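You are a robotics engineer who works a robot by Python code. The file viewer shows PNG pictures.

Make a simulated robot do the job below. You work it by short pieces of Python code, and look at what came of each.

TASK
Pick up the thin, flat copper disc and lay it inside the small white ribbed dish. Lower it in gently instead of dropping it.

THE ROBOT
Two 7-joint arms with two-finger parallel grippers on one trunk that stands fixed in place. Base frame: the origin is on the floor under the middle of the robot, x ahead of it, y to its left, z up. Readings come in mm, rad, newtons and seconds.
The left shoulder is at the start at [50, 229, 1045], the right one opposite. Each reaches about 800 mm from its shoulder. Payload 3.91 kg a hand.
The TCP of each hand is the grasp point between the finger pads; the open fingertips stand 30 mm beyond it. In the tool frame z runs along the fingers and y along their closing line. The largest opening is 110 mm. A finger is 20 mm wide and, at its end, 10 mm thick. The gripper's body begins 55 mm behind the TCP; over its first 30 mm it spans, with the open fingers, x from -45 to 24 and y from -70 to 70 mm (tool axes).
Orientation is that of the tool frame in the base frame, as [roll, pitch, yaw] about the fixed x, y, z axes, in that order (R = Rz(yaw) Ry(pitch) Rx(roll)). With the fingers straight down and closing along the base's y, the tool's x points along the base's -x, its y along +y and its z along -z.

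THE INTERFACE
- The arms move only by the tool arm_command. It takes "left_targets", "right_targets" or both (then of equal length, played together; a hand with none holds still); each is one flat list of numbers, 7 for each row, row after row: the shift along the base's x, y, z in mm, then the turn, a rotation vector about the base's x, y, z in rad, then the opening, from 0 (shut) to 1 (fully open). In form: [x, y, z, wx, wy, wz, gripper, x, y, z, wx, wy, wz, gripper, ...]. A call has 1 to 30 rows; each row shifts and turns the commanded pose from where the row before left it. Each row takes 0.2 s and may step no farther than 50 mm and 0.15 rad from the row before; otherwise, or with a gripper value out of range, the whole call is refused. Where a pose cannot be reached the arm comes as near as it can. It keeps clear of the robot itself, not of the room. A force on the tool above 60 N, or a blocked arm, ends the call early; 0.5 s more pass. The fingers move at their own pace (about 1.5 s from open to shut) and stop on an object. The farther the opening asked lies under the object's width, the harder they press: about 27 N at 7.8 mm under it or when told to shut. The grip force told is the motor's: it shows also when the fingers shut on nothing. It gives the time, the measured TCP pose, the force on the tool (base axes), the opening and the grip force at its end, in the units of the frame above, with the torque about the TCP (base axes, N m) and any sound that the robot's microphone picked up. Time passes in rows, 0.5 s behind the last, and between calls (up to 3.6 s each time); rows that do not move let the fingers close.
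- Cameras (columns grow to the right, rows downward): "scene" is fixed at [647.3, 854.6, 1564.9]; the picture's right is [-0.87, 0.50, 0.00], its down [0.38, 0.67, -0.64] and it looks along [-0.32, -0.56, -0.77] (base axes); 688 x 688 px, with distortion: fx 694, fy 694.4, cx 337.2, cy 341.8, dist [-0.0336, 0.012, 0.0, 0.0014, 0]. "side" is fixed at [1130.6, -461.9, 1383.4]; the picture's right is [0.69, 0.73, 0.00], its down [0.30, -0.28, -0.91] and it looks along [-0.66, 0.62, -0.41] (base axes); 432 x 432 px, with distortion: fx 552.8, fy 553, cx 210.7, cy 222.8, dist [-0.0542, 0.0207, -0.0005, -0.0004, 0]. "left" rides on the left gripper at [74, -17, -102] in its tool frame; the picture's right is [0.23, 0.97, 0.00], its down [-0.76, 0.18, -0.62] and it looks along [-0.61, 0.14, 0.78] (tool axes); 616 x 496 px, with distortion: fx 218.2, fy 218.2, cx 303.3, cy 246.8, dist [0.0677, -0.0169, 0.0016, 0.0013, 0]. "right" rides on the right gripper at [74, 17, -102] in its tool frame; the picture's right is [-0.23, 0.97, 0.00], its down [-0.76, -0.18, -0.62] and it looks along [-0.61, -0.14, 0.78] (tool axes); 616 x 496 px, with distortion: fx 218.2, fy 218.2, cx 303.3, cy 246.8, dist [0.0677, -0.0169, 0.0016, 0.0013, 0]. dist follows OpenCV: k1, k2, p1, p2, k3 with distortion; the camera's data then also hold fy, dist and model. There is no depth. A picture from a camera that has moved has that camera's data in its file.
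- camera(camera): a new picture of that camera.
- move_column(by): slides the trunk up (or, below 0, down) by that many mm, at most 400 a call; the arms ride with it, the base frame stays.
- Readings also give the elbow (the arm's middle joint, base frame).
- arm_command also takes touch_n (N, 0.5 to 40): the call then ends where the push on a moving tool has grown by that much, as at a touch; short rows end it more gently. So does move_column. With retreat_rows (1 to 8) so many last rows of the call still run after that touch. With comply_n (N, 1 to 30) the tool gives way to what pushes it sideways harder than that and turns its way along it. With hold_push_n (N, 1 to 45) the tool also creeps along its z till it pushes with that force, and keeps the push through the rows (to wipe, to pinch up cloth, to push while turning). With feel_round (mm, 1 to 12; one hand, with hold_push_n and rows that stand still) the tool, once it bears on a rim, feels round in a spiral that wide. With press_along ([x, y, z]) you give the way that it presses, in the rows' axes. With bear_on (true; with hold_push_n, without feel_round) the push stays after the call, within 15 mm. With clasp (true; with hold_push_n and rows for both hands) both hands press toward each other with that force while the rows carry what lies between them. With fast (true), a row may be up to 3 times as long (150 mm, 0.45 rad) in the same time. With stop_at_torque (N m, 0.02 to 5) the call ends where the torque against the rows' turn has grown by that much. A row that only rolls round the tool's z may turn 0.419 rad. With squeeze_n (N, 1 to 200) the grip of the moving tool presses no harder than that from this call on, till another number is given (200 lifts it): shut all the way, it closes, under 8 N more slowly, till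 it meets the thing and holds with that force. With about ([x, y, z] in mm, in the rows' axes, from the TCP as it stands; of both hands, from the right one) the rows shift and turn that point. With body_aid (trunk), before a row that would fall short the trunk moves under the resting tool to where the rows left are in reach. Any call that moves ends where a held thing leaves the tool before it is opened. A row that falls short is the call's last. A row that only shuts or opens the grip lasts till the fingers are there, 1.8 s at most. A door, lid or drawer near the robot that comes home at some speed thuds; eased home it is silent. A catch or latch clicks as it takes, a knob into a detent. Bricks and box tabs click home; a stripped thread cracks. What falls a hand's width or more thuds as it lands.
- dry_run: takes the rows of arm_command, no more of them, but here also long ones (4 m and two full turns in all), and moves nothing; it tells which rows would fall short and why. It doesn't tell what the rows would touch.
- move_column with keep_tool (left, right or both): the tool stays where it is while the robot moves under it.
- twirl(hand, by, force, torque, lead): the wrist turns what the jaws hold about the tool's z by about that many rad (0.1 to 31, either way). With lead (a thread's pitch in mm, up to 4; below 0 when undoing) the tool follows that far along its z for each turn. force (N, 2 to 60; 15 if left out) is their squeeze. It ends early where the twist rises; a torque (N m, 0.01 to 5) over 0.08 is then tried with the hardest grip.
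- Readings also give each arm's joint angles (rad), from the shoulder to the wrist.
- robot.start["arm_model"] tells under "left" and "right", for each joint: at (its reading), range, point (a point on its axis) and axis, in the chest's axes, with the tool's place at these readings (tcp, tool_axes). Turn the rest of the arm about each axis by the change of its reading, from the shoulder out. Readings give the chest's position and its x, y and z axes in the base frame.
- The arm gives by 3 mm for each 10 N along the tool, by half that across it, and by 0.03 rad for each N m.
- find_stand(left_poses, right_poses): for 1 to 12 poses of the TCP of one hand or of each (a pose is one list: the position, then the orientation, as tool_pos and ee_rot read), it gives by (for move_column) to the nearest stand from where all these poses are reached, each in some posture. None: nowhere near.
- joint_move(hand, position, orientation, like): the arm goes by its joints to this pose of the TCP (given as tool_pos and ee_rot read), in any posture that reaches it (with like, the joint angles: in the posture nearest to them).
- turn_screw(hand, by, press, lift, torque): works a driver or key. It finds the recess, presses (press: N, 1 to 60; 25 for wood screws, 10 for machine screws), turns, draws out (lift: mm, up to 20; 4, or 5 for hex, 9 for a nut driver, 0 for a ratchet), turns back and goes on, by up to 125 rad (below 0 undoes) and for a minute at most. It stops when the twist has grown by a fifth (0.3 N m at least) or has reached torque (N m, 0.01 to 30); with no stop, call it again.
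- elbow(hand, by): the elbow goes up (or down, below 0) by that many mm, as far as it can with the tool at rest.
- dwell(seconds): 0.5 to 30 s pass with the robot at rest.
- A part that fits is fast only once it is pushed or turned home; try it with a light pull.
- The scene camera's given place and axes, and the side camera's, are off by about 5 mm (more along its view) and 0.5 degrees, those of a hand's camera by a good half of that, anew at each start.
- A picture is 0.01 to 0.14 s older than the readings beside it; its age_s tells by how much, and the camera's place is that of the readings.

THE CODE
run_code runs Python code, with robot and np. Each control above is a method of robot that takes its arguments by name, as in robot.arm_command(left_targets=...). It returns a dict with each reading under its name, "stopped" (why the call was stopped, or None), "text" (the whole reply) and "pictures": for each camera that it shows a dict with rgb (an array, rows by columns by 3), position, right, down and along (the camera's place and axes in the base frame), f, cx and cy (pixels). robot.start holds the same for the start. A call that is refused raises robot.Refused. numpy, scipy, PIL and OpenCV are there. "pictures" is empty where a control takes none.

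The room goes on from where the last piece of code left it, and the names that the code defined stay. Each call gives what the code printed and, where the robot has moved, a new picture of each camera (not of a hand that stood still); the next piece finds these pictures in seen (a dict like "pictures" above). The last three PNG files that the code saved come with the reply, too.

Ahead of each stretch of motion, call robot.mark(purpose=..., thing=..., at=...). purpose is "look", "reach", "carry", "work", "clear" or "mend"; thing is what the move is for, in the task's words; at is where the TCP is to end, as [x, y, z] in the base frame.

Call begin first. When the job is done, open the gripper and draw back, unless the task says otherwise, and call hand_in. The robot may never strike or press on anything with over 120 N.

Request:
begin()

```text
The code runs in /workdir/runs/start0.
time_s: 0.0
left_tool_pos: [372.2, 456.8, 1033.2]
left_ee_rot: [3.139, 0.001, 3.14]
left_ft_force: [0.5, -0.1, 0.3]
left_torque: [-0.03, 0.0, -0.01]
left_gripper_width: 110.1
left_finger_force: 0.0
left_joint angles: [-0.098, 1.977, 0.321, 1.698, 2.005, -1.716, 0.246]
left_elbow: [81.3, 512.2, 1170.1]
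right_tool_pos: [484.4, 4.1, 1066.2]
right_ee_rot: [3.141, -0.003, -3.14]
right_ft_force: [0.0, 0.0, 0.0]
right_torque: [0.01, 0.02, -0.02]
right_gripper_width: 110.2
right_finger_force: 0.1
right_joint angles: [1.843, 0.079, -1.258, 1.129, -1.454, 1.983, -2.023]
right_elbow: [348.0, -230.9, 1133.7]
trunk travel left (down, up): [-265.0, 238.0]
chest position: [0.2, -0.4, 1045.8]
chest axes: [[1.0, 0.0, 0.0], [0.0, 1.0, 0.0], [0.0, 0.0, 1.0]]
at 0 s; pictures: scene, right, left, side
```

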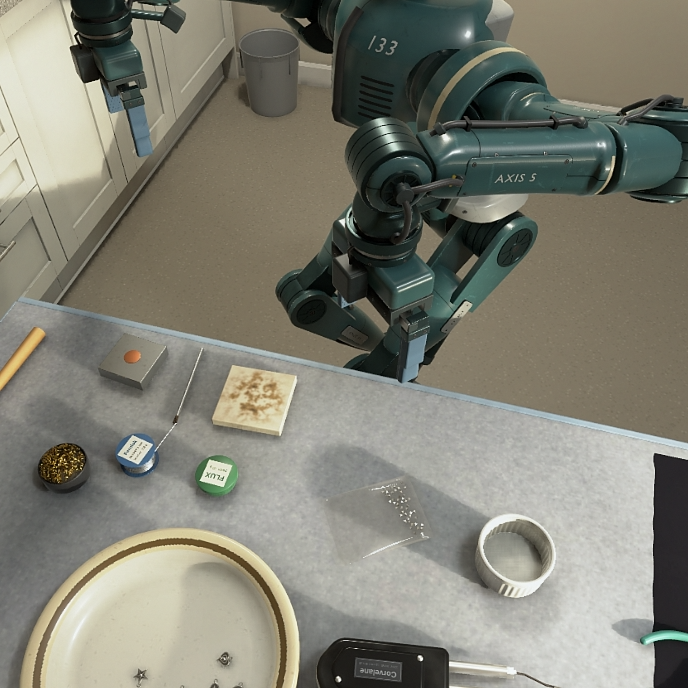

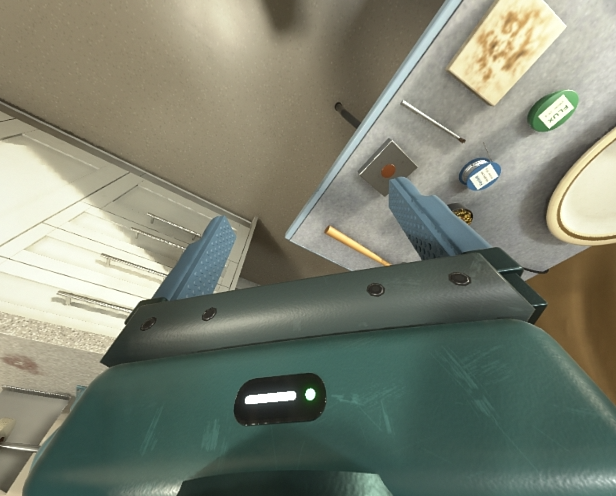

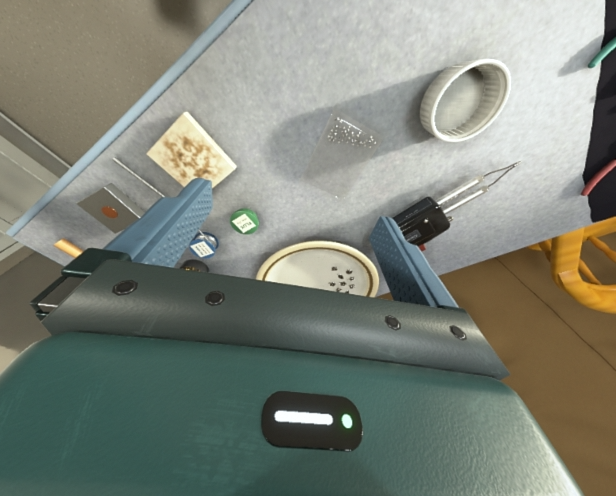

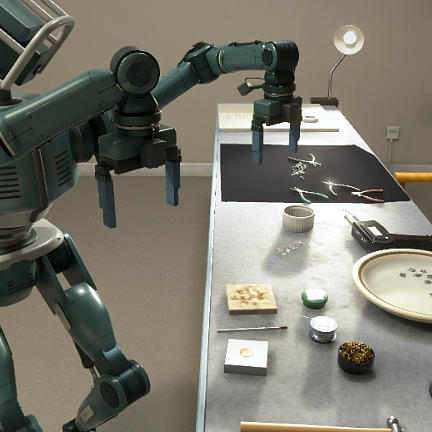

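```python
import cv2
from PIL import Image
print(robot.start.keys())
P0=robot.start['pictures']
for k,v in P0.items():
    print(k,{a:(b if a!='rgb' else b.shape) for a,b in v.items()})
print(robot.start['arm_model'])
def crop(p,cx,cy,r,name,s=8,ry=None):
    ry=ry or r
    im=Image.fromarray(p['rgb']).crop((cx-r,cy-ry,cx+r,cy+ry)).resize((2*r*s,2*ry*s),Image.BICUBIC); im.save(name); return im
crop(P0['scene'],134,360,45,'a.png',10)
crop(P0['side'],247,356,35,'b.png',12)
crop(P0['right'],388,170,40,'c.png',10)
```

```text
dict_keys(['stopped', 'text', 'time_s', 'left_tool_pos', 'left_ee_rot', 'left_ft_force', 'left_torque', 'left_gripper_width', 'left_finger_force', 'left_joint angles', 'left_elbow', 'right_tool_pos', 'right_ee_rot', 'right_ft_force', 'right_torque', 'right_gripper_width', 'right_finger_force', 'right_joint angles', 'right_elbow', 'trunk travel left (down, up)', 'chest position', 'chest axes', 'pictures', 'arm_model'])
scene {'position': array([ 647.3,  854.6, 1564.9]), 'right': array([-0.8676,  0.4973,  0.    ]), 'down': array([ 0.3818,  0.6662, -0.6406]), 'along': array([-0.3185, -0.5558, -0.7679]), 'f': 694.0, 'cx': 337.2, 'cy': 341.8, 'fy': 694.4, 'dist': array([-0.0336,  0.012 ,  0.    ,  0.0014,  0.    ]), 'model': 'radial', 'age_s': 0.074, 'rgb': (688, 688, 3)}
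right {'position': array([ 409.6,   20.6, 1170.3]), 'right': array([ 0.2264,  0.9741, -0.0015]), 'down': array([ 0.7627, -0.1763,  0.6223]), 'along': array([ 0.6059, -0.142 , -0.7828]), 'f': 218.2, 'cx': 303.3, 'cy': 246.8, 'fy': 218.2, 'dist': array([ 0.0677, -0.0169,  0.0016,  0.0013,  0.    ]), 'model': 'radial', 'age_s': 0.046, 'rgb': (496, 616, 3)}
left {'position': array([ 299.3,  440.5, 1134.6]), 'right': array([-2.275e-01,  9.738e-01,  2.000e-04]), 'down': array([0.7613, 0.1778, 0.6235]), 'along': array([ 0.6071,  0.1419, -0.7819]), 'f': 218.2, 'cx': 303.3, 'cy': 246.8, 'fy': 218.2, 'dist': array([ 0.0677, -0.0169,  0.0016,  0.0013,  0.    ]), 'model': 'radial', 'age_s': 0.025, 'rgb': (496, 616, 3)}
side {'position': array([1130.6, -461.9, 1383.4]), 'right': array([0.6867, 0.727 , 0.    ]), 'down': array([ 0.3017, -0.285 , -0.9098]), 'along': array([-0.6614,  0.6247, -0.415 ]), 'f': 552.8, 'cx': 210.7, 'cy': 222.8, 'fy': 553.0, 'dist': array([-0.0542,  0.0207, -0.0005, -0.0004,  0.    ]), 'model': 'radial', 'age_s': 0.073, 'rgb': (432, 432, 3)}
{'left': {'at': [-0.09809, 1.97833, 0.32149, 1.69786, 2.00469, -1.71548, 0.24627], 'range': [[-1.15192, 2.96706], [-0.40143, 2.56563], [-2.56563, 2.56563], [0.03491, 2.51327], [-2.86234, 2.86234], [-2.00713, 2.00713], [-3.00197, 3.00197]], 'point': [[50.0, 164.6, 0.0], [50.0, 229.0, 0.0], [53.6, 314.4, 36.7], [81.5, 511.1, 126.2], [176.9, 505.9, 148.4], [372.7, 456.8, 177.8], [372.7, 456.9, 122.8]], 'axis': [[0.0, -1.0, 0.0], [0.9952, 0.0, -0.0979], [-0.0388, -0.9181, -0.3944], [0.2292, 0.376, -0.8978], [-0.9599, 0.2405, -0.1443], [-0.243, -0.97, -0.0001], [-0.0001, -0.0001, 1.0]], 'slides': [False, False, False, False, False, False, False], 'tcp': [372.7, 456.9, -12.2], 'tool_axes': [[-1.0, -0.0007, -0.0001], [-0.0007, 1.0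, 0.0001], [0.0001, 0.0001, -1.0]]}, 'right': {'at': [1.84289, 0.07802, -1.25856, 1.12836, -1.45368, 1.98252, -2.02371], 'range': [[-1.15192, 2.96706], [-0.40143, 2.56563], [-2.56563, 2.56563], [0.03491, 2.51327], [-2.86234, 2.86234], [-2.00713, 2.00713], [-3.00197, 3.00197]], 'point': [[50.0, -164.6, 0.0], [50.0, -229.0, 0.0], [139.3, -236.2, 24.9], [347.5, -234.2, 89.4], [403.4, -164.6, 129.9], [485.2, 3.5, 211.5], [485.2, 3.5, 156.5]], 'axis': [[0.0, -1.0, 0.0], [0.2688, 0.0, -0.9632], [0.9603, -0.0779, 0.2679], [-0.2788, -0.3062, 0.9102], [0.401, 0.8241, 0.4001], [-0.8992, 0.4375, 0.0001], [-0.0001, 0.0, -1.0]], 'slides': [False, False, False, False, False, False, False], 'tcp': [485.2, 3.5, 21.5], 'tool_axes': [[-1.0, -0.0001, 0.0001], [-0.0001, 1.0, 0.0], [-0.0001, 0.0, -1.0]]}}
at 0 s; pictures: a.png, b.png, c.png
```

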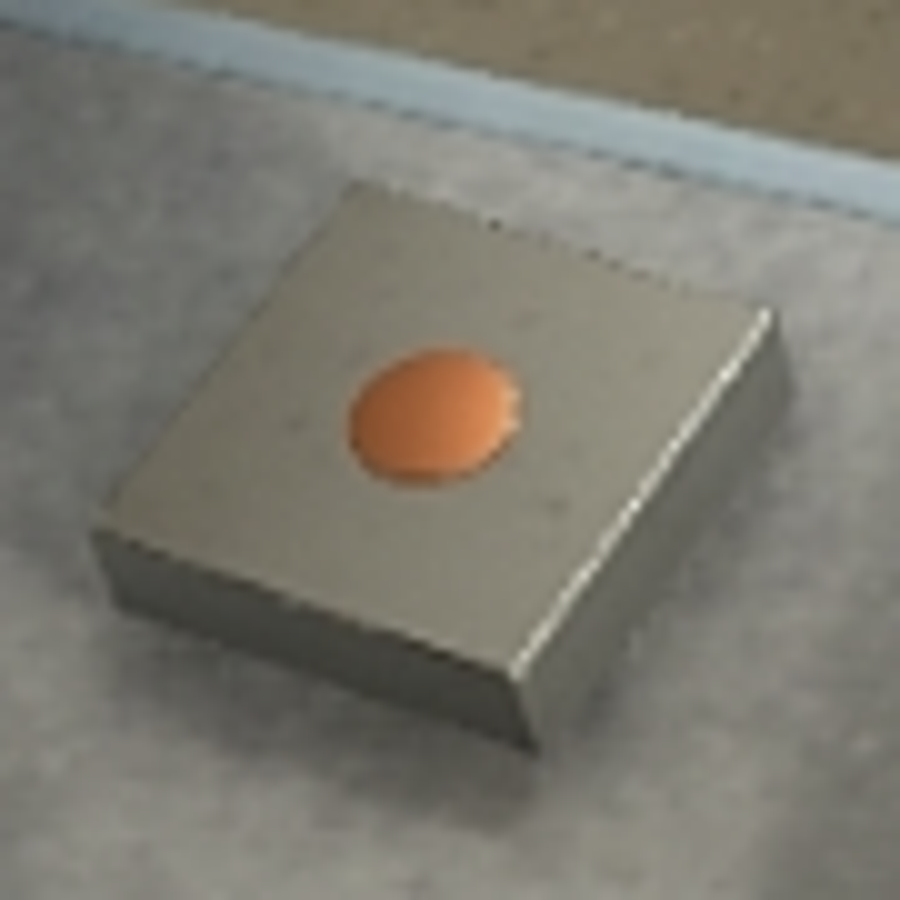

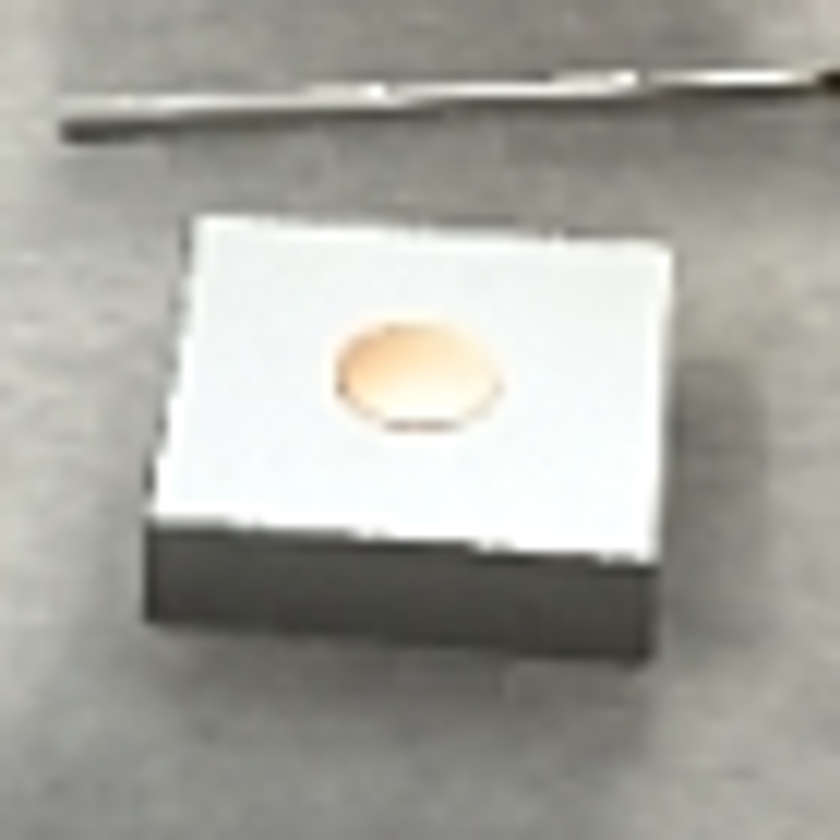

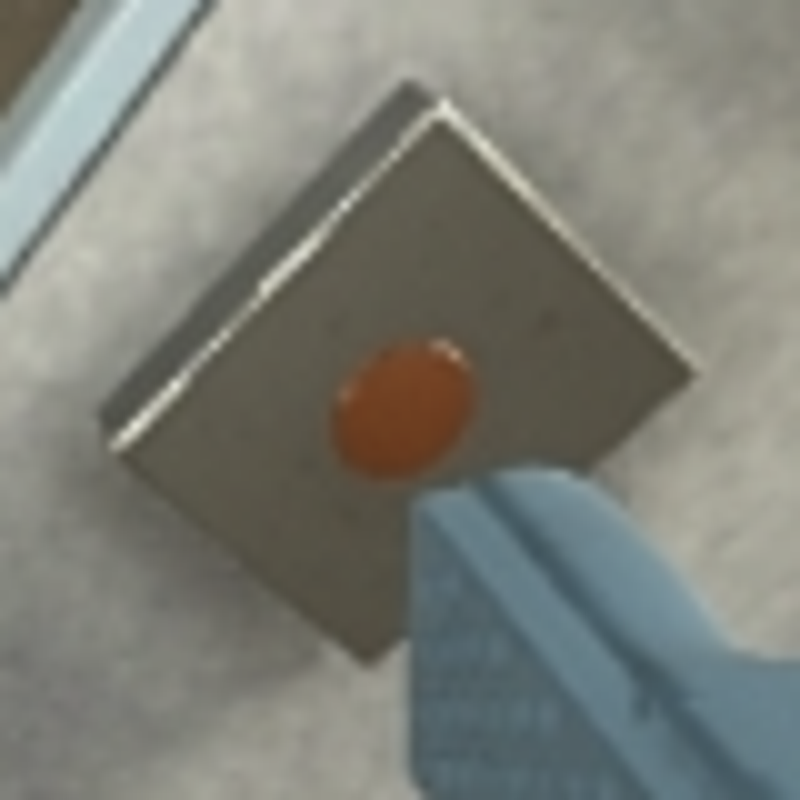

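```python
def KD(p): return np.array([[p['f'],0,p['cx']],[0,p['fy'],p['cy']],[0,0,1]]),np.array(p['dist'],float)
def RC(p):
    M=np.array([p['right'],p['down'],p['along']]); U,_,Vt=np.linalg.svd(M); return U@Vt
def ray(p,uv):
    K,D=KD(p)
    n=cv2.undistortPointsIter(np.array([[uv]],float),K,D,None,None,(3,100,1e-9))[0,0]
    d=RC(p).T@np.array([n[0],n[1],1]); return np.array(p['position'],float),d/np.linalg.norm(d)
def proj(p,X):
    K,D=KD(p); X=np.atleast_2d(np.array(X,float))
    c=(X-p['position'])@RC(p).T
    return cv2.projectPoints(c,np.zeros(3),np.zeros(3),K,D)[0][:,0]
def tri(obs):
    A=np.zeros((3,3));b=np.zeros(3);rs=[]
    for p,uv in obs:
        o,d=ray(p,uv);M=np.eye(3)-np.outer(d,d);A+=M;b+=M@o;rs.append((o,M))
    X=np.linalg.solve(A,b); return X.round(1),[round(np.linalg.norm(M@(X-o)),1) for o,M in rs]
def onz(p,uv,z):
    o,d=ray(p,uv); return o+d*(z-o[2])/d[2]
def un(cx,cy,r,s,x,y,ry=None): return (cx-r+x/s-0.5, cy-(ry or r)+y/s-0.5)
S,Sd,R_,L_=P0['scene'],P0['side'],P0['right'],P0['left']
a=lambda x,y:un(134,360,45,10,x,y); b=lambda x,y:un(247,356,35,12,x,y); c=lambda x,y:un(388,170,40,10,x,y)
print('disc',tri([(S,a(435,413)),(Sd,b(418,373)),(R_,c(403,409))]))
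print('disc',tri([(S,a(435,413)),(Sd,b(418,373)),(R_,c(403,409)),(L_,(110,212))]))
cs=[(a(358,180),b(150,518),c(112,448)),(a(770,312),b(197,215),c(443,103)),(a(515,677),b(673,243),c(700,373)),(a(90,532),b(660,560),c(370,668))]
C=[]
for x,y,z in cs:
    t=tri([(S,x),(Sd,y),(R_,z)]);print(t);C.append(t[0])
print([np.linalg.norm(C[i]-C[i-1]) for i in range(4)])
crop(S,515,555,55,'a.png',8)
crop(Sd,298,217,25,'b.png',16)
crop(L_,465,100,55,'c.png',8)
```

```text
disc (array([588.8, 140.5, 757.7]), [np.float64(3.5), np.float64(2.3), np.float64(1.7)])
disc (array([589. , 139.1, 759.7]), [np.float64(4.4), np.float64(1.1), np.float64(2.8), np.float64(3.6)])
(array([584. ,  88.4, 756.1]), [np.float64(3.4), np.float64(2.4), np.float64(1.7)])
(array([537.4, 145.8, 756.7]), [np.float64(4.0), np.float64(2.7), np.float64(1.8)])
(array([594.7, 192.7, 757.6]), [np.float64(3.9), np.float64(3.0), np.float64(1.4)])
(array([641.4, 135.6, 756.3]), [np.float64(3.0), np.float64(2.0), np.float64(1.5)])
[np.float64(74.31446696303485), np.float64(73.93700020963794), np.float64(74.05207627068944), np.float64(73.77662231357569)]
at 0 s; pictures: a.png, b.png, c.png
```

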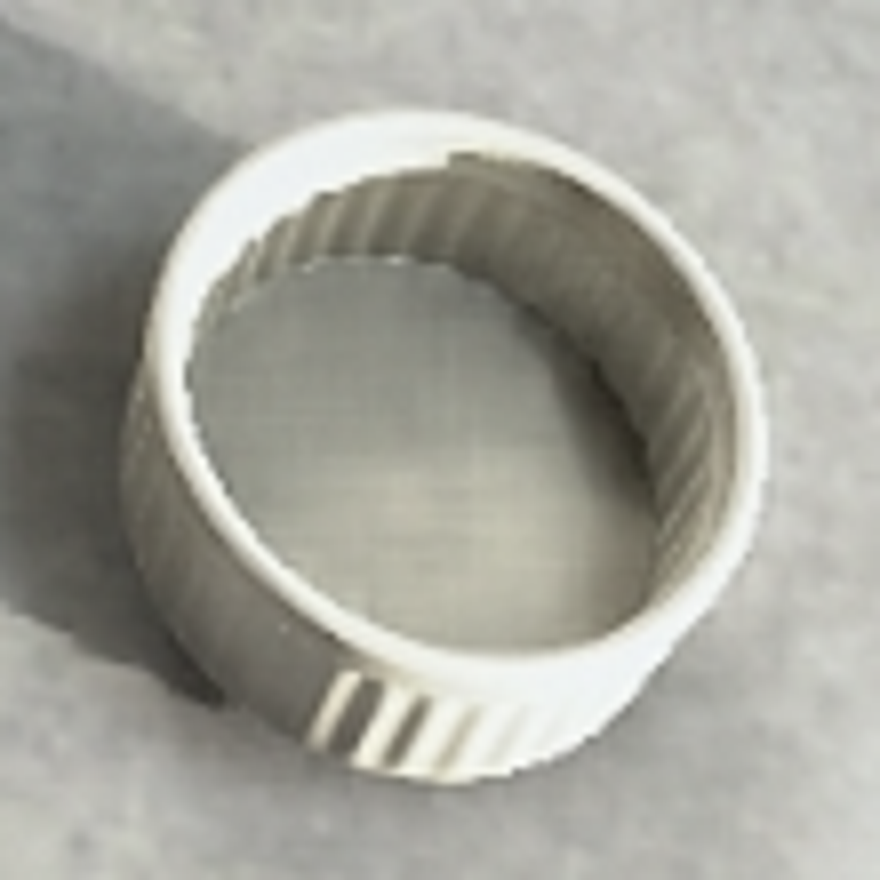

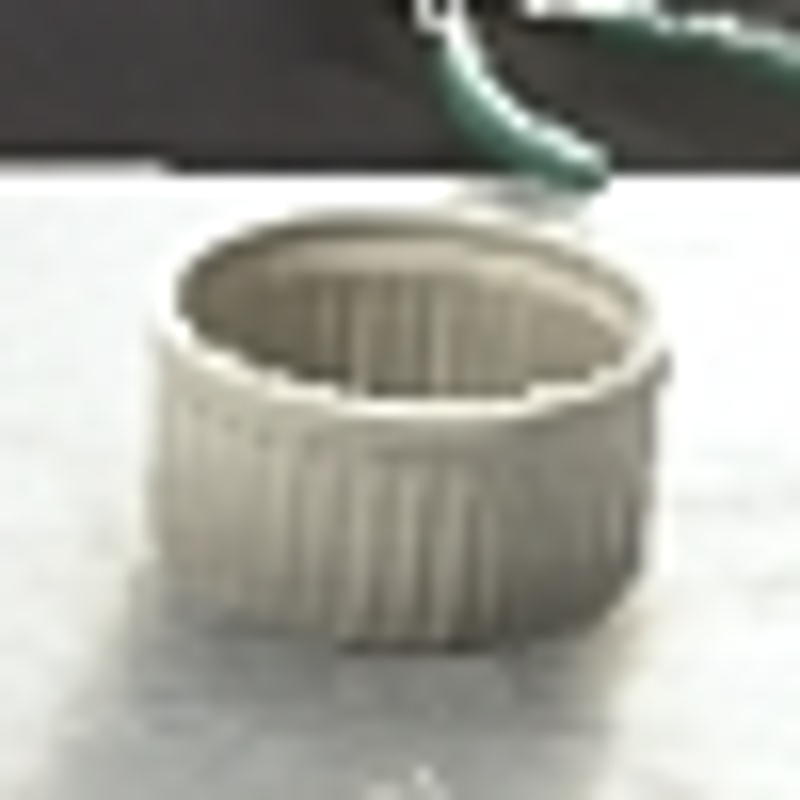

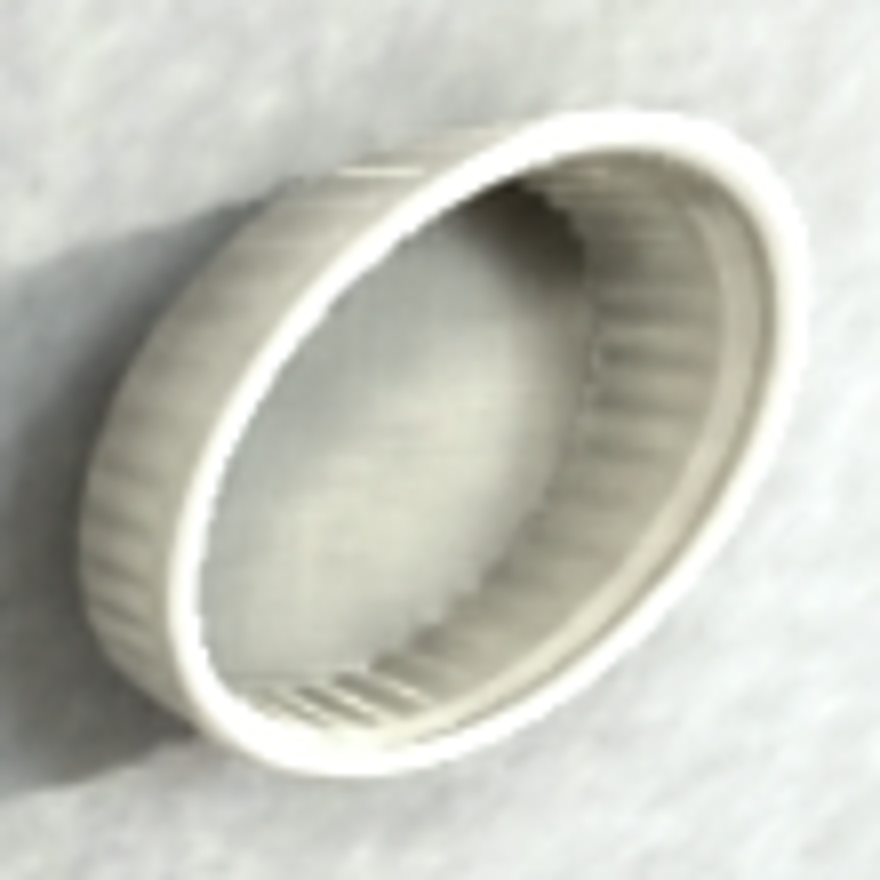

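```python
from scipy.optimize import least_squares
from scipy.spatial.transform import Rotation as Rot
a2=lambda x,y:un(515,555,55,8,x,y); b2=lambda x,y:un(298,217,25,16,x,y); c2=lambda x,y:un(465,100,55,8,x,y)
rimS=[a2(*q) for q in [(400,110),(250,157),(170,250),(145,350),(175,470),(270,590),(400,668),(520,688),(650,655),(745,550),(768,440),(735,320),(640,205),(520,132)]]
rimL=[c2(*q) for q in [(620,108),(750,155),(810,290),(775,455),(660,620),(500,740),(350,777),(220,730),(168,600),(205,440),(310,290),(470,160)]]
rimD=[b2(*q) for q in [(155,310),(250,222),(400,205),(560,235),(670,330),(580,405),(430,425),(250,390)]]
def circ(P):
    P=np.array(P)[:,:2];A=np.c_[2*P,np.ones(len(P))];s=np.linalg.lstsq(A,(P**2).sum(1),rcond=None)[0];r=np.sqrt(s[2]+s[0]**2+s[1]**2)
    return s[:2].round(1),round(r,1),np.std(np.linalg.norm(P-s[:2],axis=1)).round(2)
for z in (770,775,780,785,790,795):
    print(z,circ([onz(S,u,z) for u in rimS]),circ([onz(L_,u,z) for u in rimL]),circ([onz(Sd,u,z) for u in rimD]))
# block bottom
print('bottom',tri([(S,a(538,755)),(Sd,b(668,345))]),tri([(S,a(118,607)),(Sd,b(653,660))]), tri([(S,a(90,532)),(Sd,b(660,560))]))
dS=[a(*q) for q in [(347,425),(375,372),(445,346),(500,365),(522,410),(495,455),(420,474),(365,460)]]
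dR=[c(*q) for q in [(330,425),(355,368),(425,337),(465,360),(476,395),(450,452),(385,481),(342,460)]]
print(circ([onz(S,u,758) for u in dS]),circ([onz(R_,u,758) for u in dR]))
for nm,uv in dict(edge1=(22,299),edge2=(686,445),brush_end=(202,348),brush_tip=(176,421),solder=(137,455),flux=(216,474),wool=(63,465),brick=(255,400),plate=(160,620),bag=(385,515)).items():
    print(nm,onz(S,uv,738).round())
Image.fromarray(S['rgb']).resize((1376,1376),Image.BICUBIC).save('a.png')
Image.fromarray(Sd['rgb']).resize((1296,1296),Image.BICUBIC).save('b.png')
Image.fromarray(L_['rgb']).resize((1232,992),Image.BICUBIC).save('c.png')
```

```text
770 (array([291.4, 665.7]), np.float64(45.4), np.float64(0.57)) (array([289.1, 669.5]), np.float64(46.8), np.float64(0.53)) (array([263.6, 695. ]), np.float64(47.0), np.float64(1.42))
775 (array([293.7, 666.8]), np.float64(45.2), np.float64(0.57)) (array([289.3, 666.3]), np.float64(46.2), np.float64(0.52)) (array([270.7, 685.6]), np.float64(46.6), np.float64(1.41))
780 (array([295.9, 668. ]), np.float64(44.9), np.float64(0.57)) (array([289.4, 663.2]), np.float64(45.5), np.float64(0.51)) (array([277.8, 676.2]), np.float64(46.2), np.float64(1.39))
785 (array([298.1, 669.2]), np.float64(44.6), np.float64(0.56)) (array([289.6, 660.1]), np.float64(44.9), np.float64(0.5)) (array([284.8, 666.8]), np.float64(45.8), np.float64(1.38))
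790 (array([300.4, 670.4]), np.float64(44.3), np.float64(0.56)) (array([289.7, 656.9]), np.float64(44.3), np.float64(0.5)) (array([291.9, 657.3]), np.float64(45.4), np.float64(1.37))
795 (array([302.6, 671.6]), np.float64(44.0), np.float64(0.56)) (array([289.8, 653.8]), np.float64(43.6), np.float64(0.49)) (array([299. , 647.9]), np.float64(45.1), np.float64(1.36))
bottom (array([596.1, 192.4, 739.5]), [np.float64(3.5), np.float64(3.5)]) (array([642.6, 135.3, 739.2]), [np.float64(2.6), np.float64(2.6)]) (array([642.3, 135.6, 757.3]), [np.float64(2.4), np.float64(2.4)])
(array([592.2, 141.4]), np.float64(12.7), np.float64(0.48)) (array([587.2, 140.1]), np.float64(13.1), np.float64(0.21))
edge1 [710. -82. 738.]
edge2 [-23. 659. 738.]
brush_end [492. 163. 738.]
brush_tip [576. 269. 738.]
solder [643. 295. 738.]
flux [560. 376. 738.]
wool [736. 260. 738.]
brick [463. 292. 738.]
plate [695. 520. 738.]
bag [395. 538. 738.]
at 0 s; pictures: a.png, b.png, c.png
```

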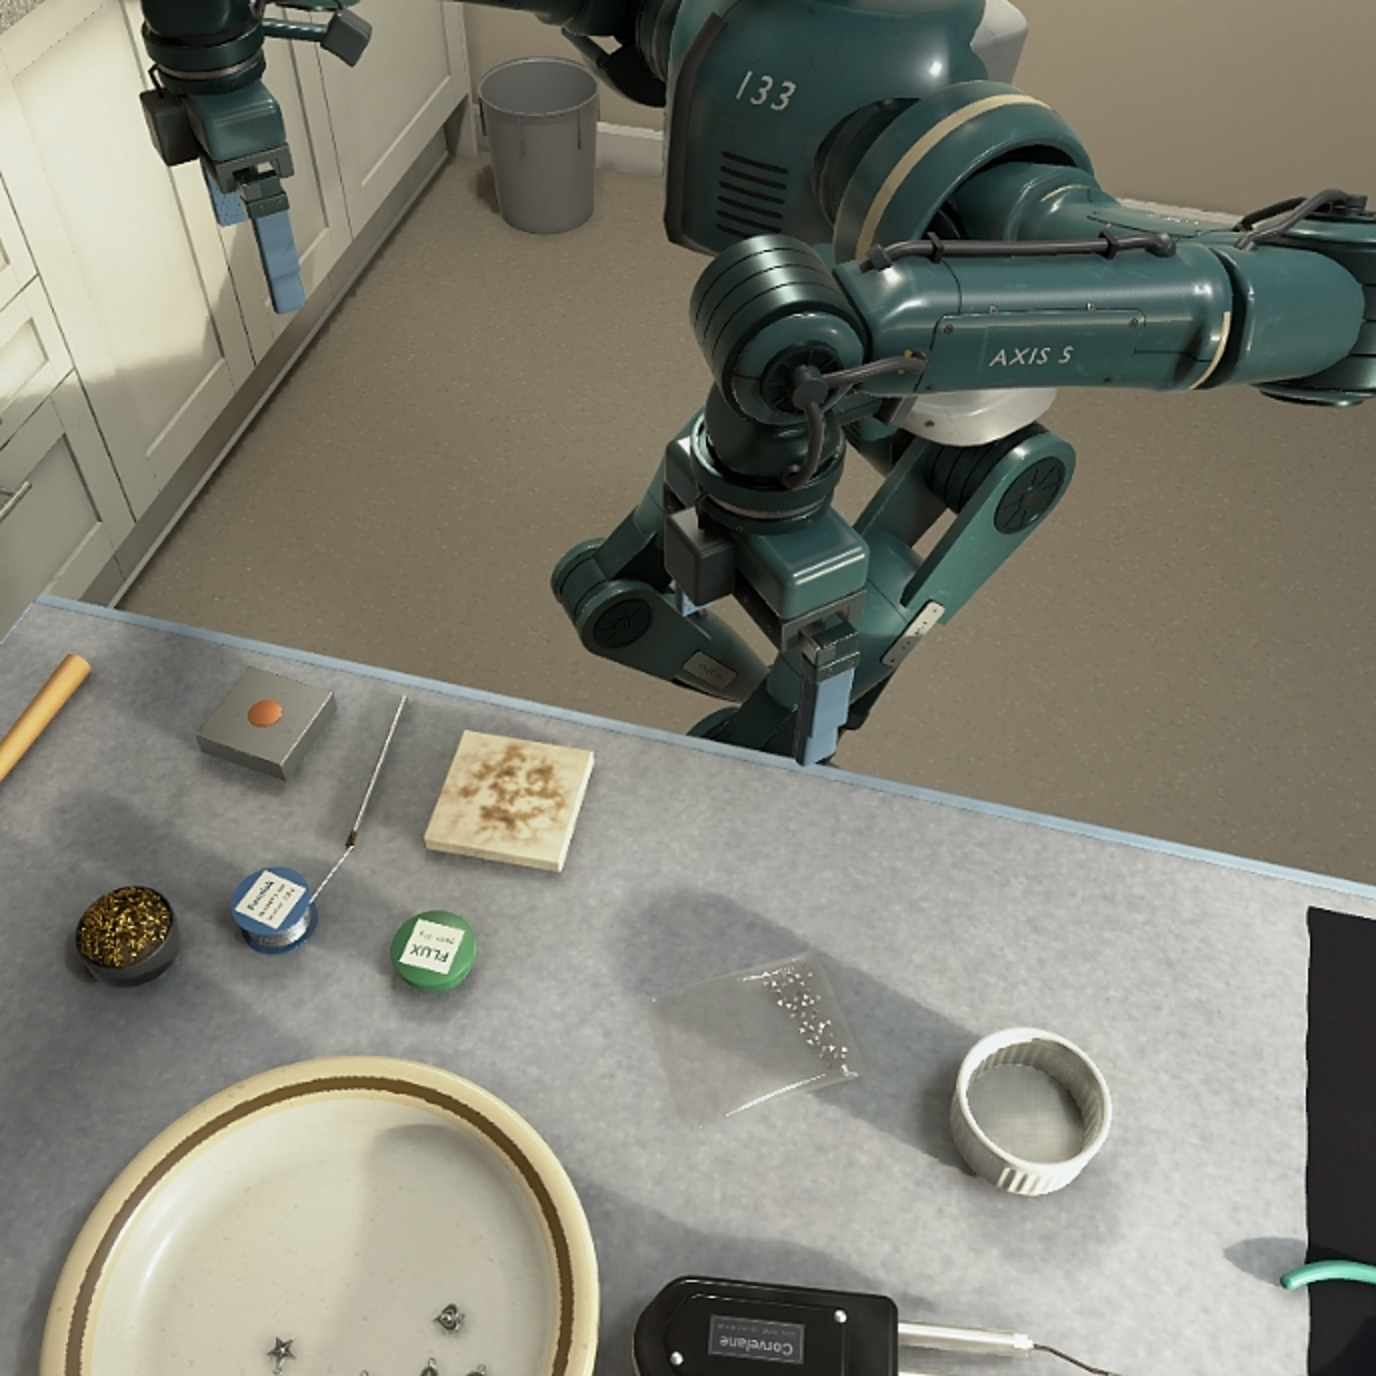

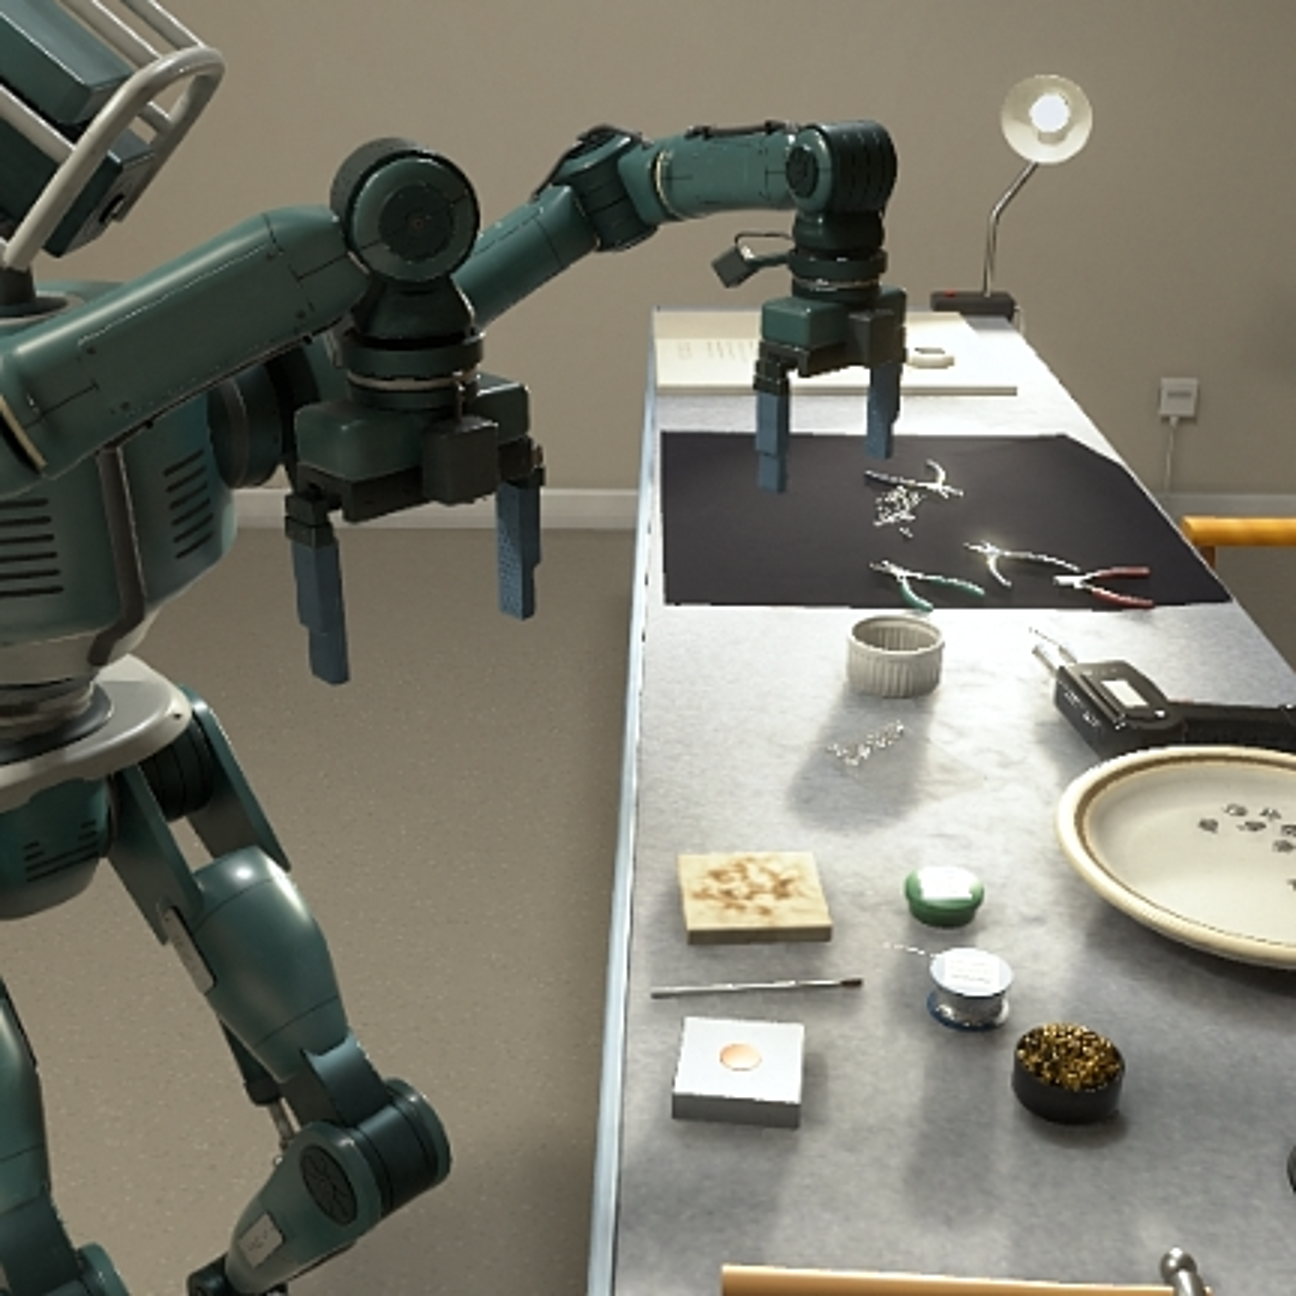

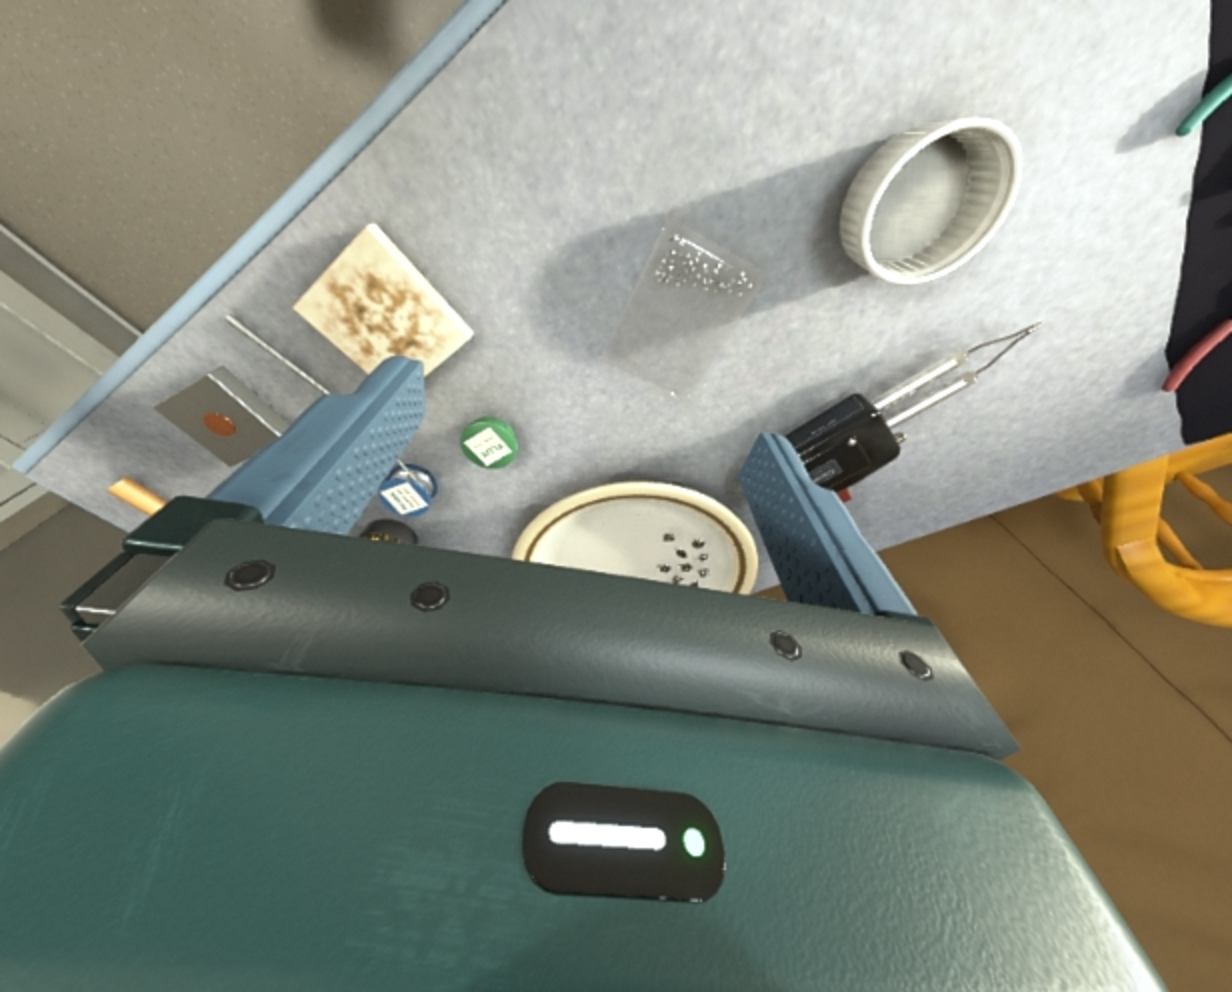

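```python
p0=np.array(robot.start['left_tool_pos'])
rows=[*(np.array([589,140,825])-p0),0,0,0,0.4, 0,0,-38,0,0,0,0.4, 0,0,80,0,0,0,0.2, -298,524,0,0,0,0,0.2, 0,0,-95,0,0,0,0.2]
print(robot.dry_run(left_targets=[float(x) for x in rows])['text'])
print(robot.find_stand(left_poses=[[589,140,787,np.pi,0,np.pi],[291,664,772,np.pi,0,np.pi]])['text'])
crop(L_,190,205,45,'a.png',10)
crop(L_,395,245,45,'b.png',10)
crop(Sd,140,195,50,'c.png',10)
```

```text
left hand would fall short: row 1, 2, 3, 4 (row 1: joint 1, 2 at its end (1 is at the shoulder); short by 104.0 mm and 0.0 rad; another posture of the arm reaches the last pose; with body_aid the robot looks for a place from which the rows are in reach)
by: -100.0
at 0 s; pictures: scene, side, a.png, b.png, c.png
```

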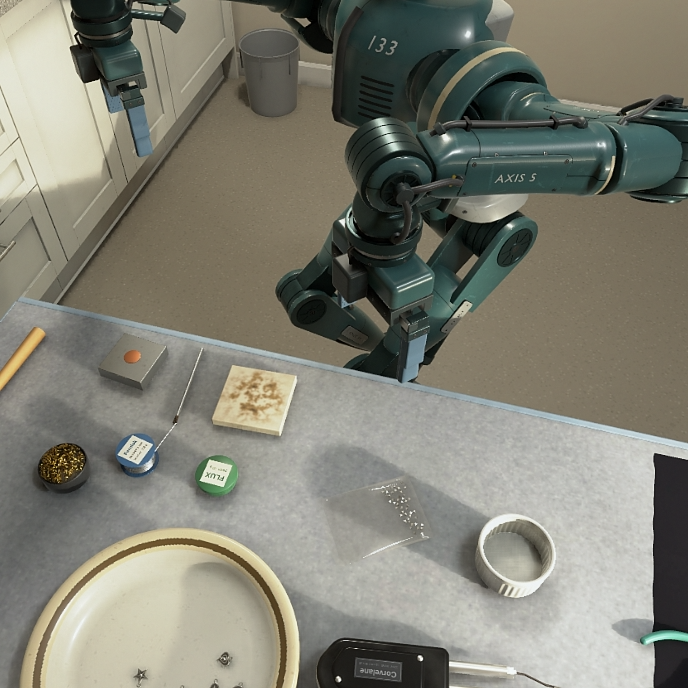

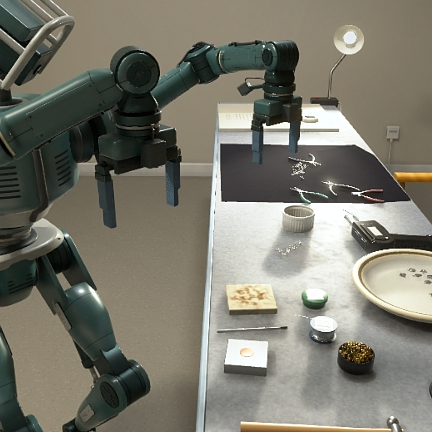

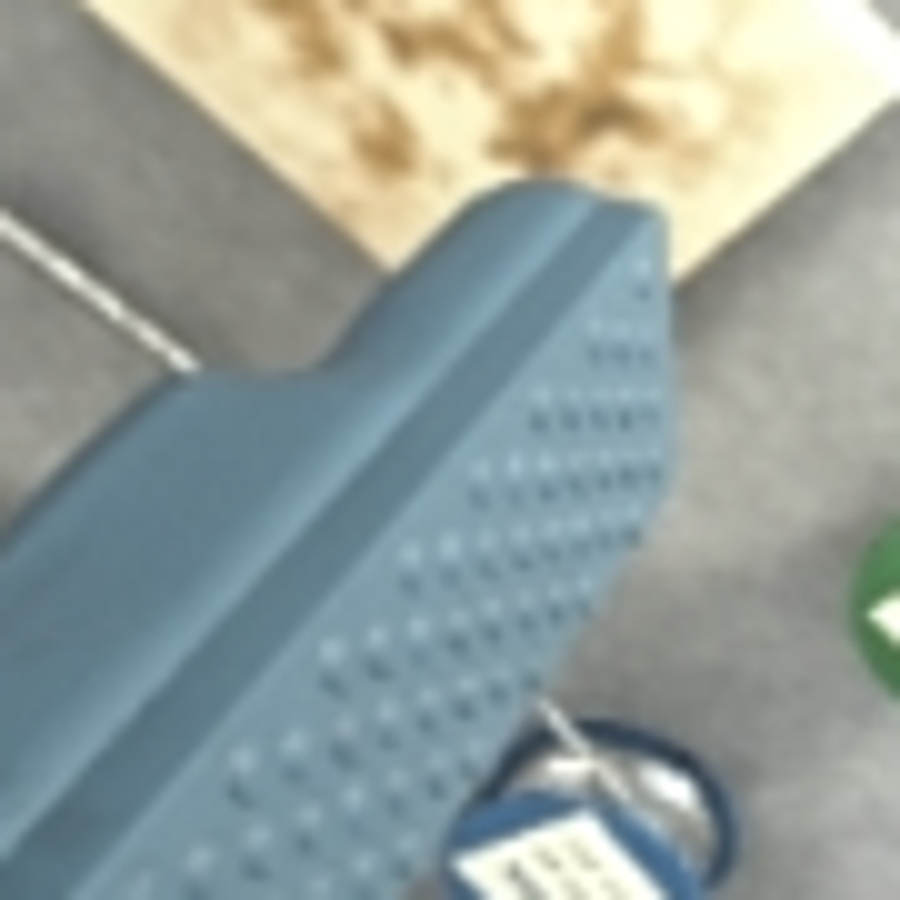

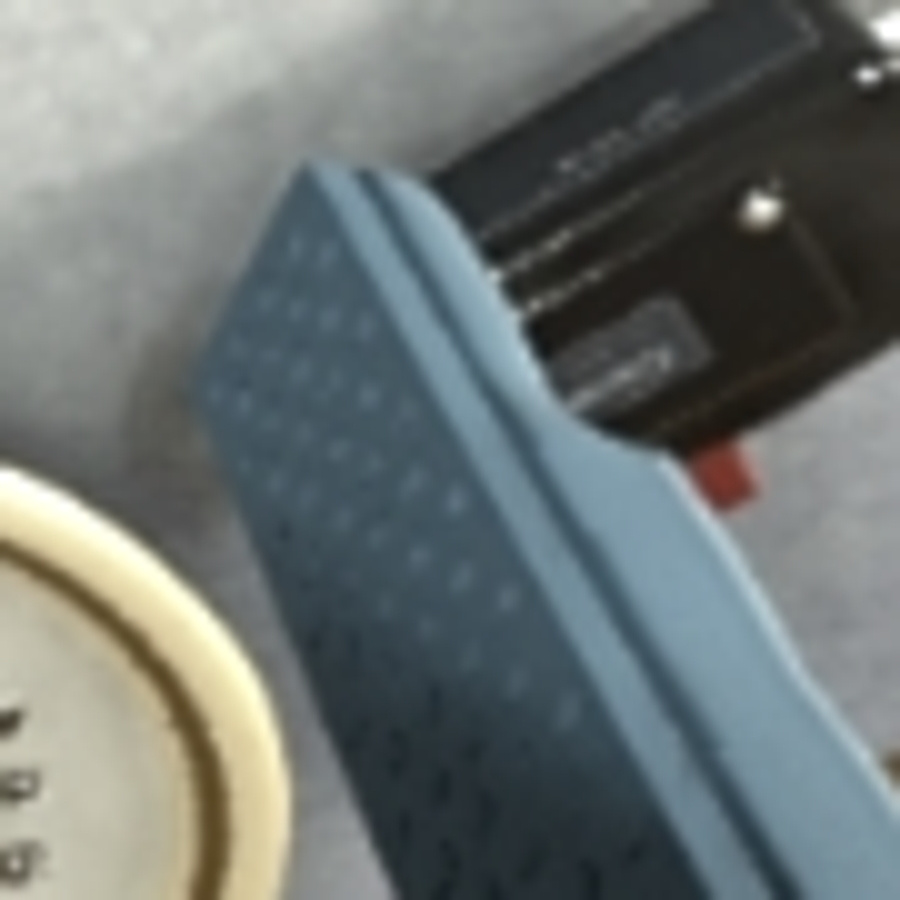

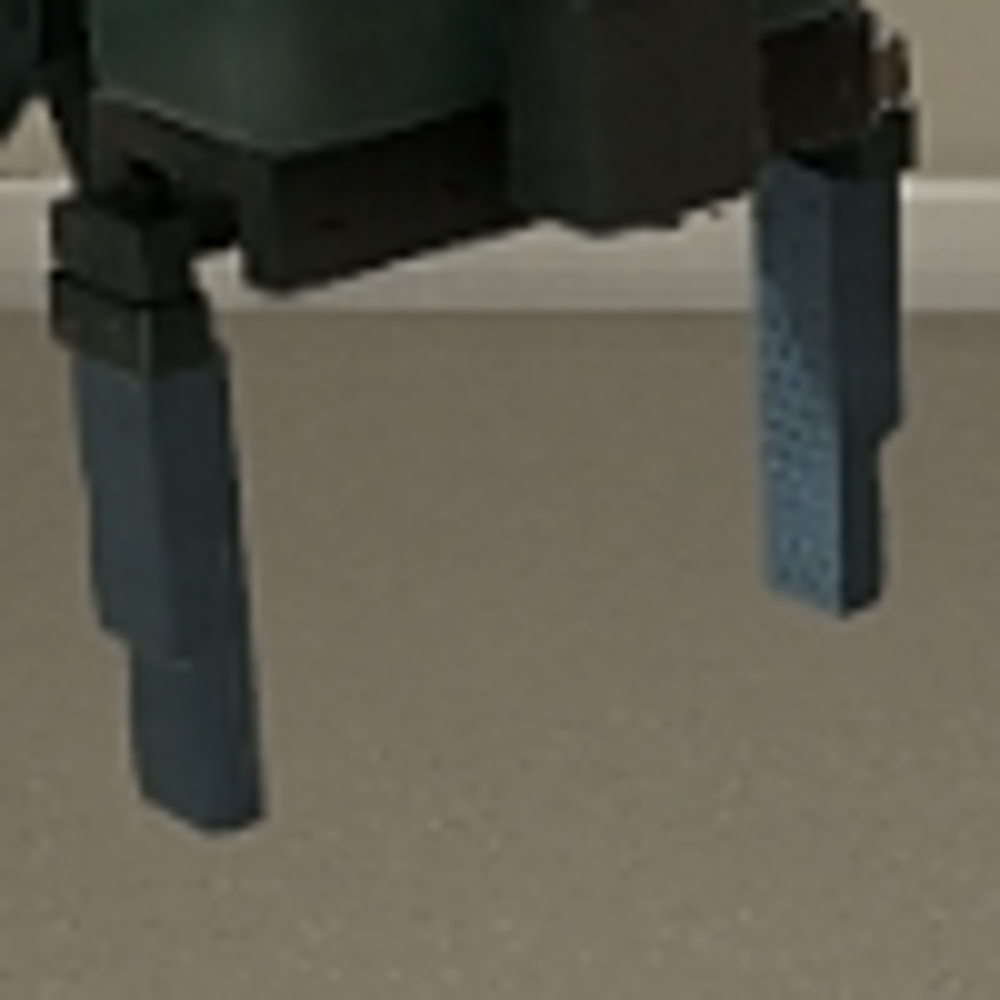

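```python
AM=robot.start['arm_model']['left']
q_at=np.array(AM['at']);PT=np.array(AM['point']);AX=np.array(AM['axis']);AX/=np.linalg.norm(AX,axis=1)[:,None];RG=np.array(AM['range'])
def fk(q,chest=np.array([0,0,1045.5])):
    R=np.eye(3);t=np.zeros(3);pts=[]
    for i in range(7):
        pts.append(R@PT[i]+t+chest)
        Ri=Rot.from_rotvec(AX[i]*(q[i]-q_at[i])).as_matrix()
        t=R@(PT[i]-Ri@PT[i])+t;R=R@Ri
    return R@np.array(AM['tcp'])+t+chest,R@np.array(AM['tool_axes']).T,np.array(pts)
RD=np.diag([-1.,1,-1])
def ik(p,R,q0,chest=np.array([0,0,1045.5]),w=2):
    def f(q):
        a,b,_=fk(q,chest);return np.r_[a-p,300*Rot.from_matrix(b@R.T).as_rotvec(),w*(q-q0)]
    s=least_squares(f,np.clip(q0,RG[:,0]+.06,RG[:,1]-.06),bounds=(RG[:,0]+.05,RG[:,1]-.05));return s.x,np.linalg.norm(s.fun[:6])
rng=np.random.default_rng(0)
for tgt in ([589,140,787],[291,664,772]):
    print(tgt)
    for i in range(14):
        q0=q_at+rng.normal(0,.8,7) if i else q_at
        q,e=ik(np.array(tgt),RD,q0)
        if e<1: print(q.round(2),round(e,2),fk(q)[2][3].round())
def dr(pts,yaws=None):
    rows=[];cur=p0;y0=0
    for i,p in enumerate(pts):
        y=yaws[i] if yaws else 0
        rows+=[*(np.array(p)-cur),0,0,y-y0,0.4];cur=np.array(p);y0=y
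    return robot.dry_run(left_targets=[float(x) for x in rows])['text']
rest=[[589,140,825],[589,140,787],[589,140,865],[291,664,865],[291,664,772]]
print(dr([[372,457,860]]+rest))
print(dr([[385,420,900],[420,360,860]]+rest))
print(dr([[340,457,860]]+rest))
```

```text
[589, 140, 787]
[ 1.15  0.25 -0.94  1.03  0.95 -1.76  0.59] 0.04 [333. 291. 932.]
[ 1.06  0.17 -0.71  1.03  0.72 -1.85  0.5 ] 0.07 [326. 270. 909.]
[ 0.95 -0.03 -0.29  1.03  0.24 -1.96  0.28] 0.06 [314. 215. 882.]
[291, 664, 772]
[-0.6   1.29  0.64  1.33  1.35 -1.54 -0.4 ] 0.04 [ 22. 531. 976.]
[ 0.48  1.73 -0.97  1.33  1.84 -1.15 -0.4 ] 0.02 [  45.  538. 1080.]
[-0.88  1.37  0.78  1.33  1.47 -1.44 -0.38] 0.06 [  22.  536. 1005.]
[-1.09  1.41  0.92  1.33  1.54 -1.38 -0.38] 0.05 [  24.  537. 1018.]
[-0.95  1.38  0.82  1.33  1.5  -1.42 -0.38] 0.06 [  23.  536. 1009.]
[ 0.22  1.77 -0.78  1.33  1.93 -1.09 -0.43] 0.07 [  54.  536. 1095.]
[-0.82  1.36  0.75  1.33  1.45 -1.45 -0.38] 0.04 [  22.  535. 1000.]
[ 0.21  1.77 -0.78  1.33  1.93 -1.09 -0.43] 0.1 [  54.  536. 1095.]
[-0.18  1.89 -0.61  1.33  2.18 -0.94 -0.52] 0.05 [  82.  527. 1129.]
[-0.51  1.26  0.61  1.33  1.29 -1.58 -0.41] 0.02 [ 23. 528. 964.]
[-0.04  0.97  0.65  1.33  0.8  -1.9  -0.59] 0.04 [ 59. 492. 880.]
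[-0.57  1.28  0.63  1.33  1.32 -1.55 -0.4 ] 0.02 [ 22. 529. 972.]
[ 0.03  1.81 -0.68  1.33  2.02 -1.03 -0.45] 0.05 [  64.  533. 1109.]
[-0.39  1.2   0.59  1.33  1.2  -1.65 -0.43] 0.03 [ 26. 522. 945.]
left hand would fall short: row 2, 3, 4, 5 (row 2: joint 1, 2 at its end (1 is at the shoulder); short by 108.0 mm and 0.0 rad; another posture of the arm reaches the last pose; with body_aid the robot looks for a place from which the rows are in reach)
left hand would fall short: row 3, 4, 5, 6 (row 3: joint 1, 2 at its end (1 is at the shoulder); short by 105.0 mm and 0.0 rad; another posture of the arm reaches the last pose; with body_aid the robot looks for a place from which the rows are in reach)
every row is in reach
at 0 s; pictures: scene, side
```

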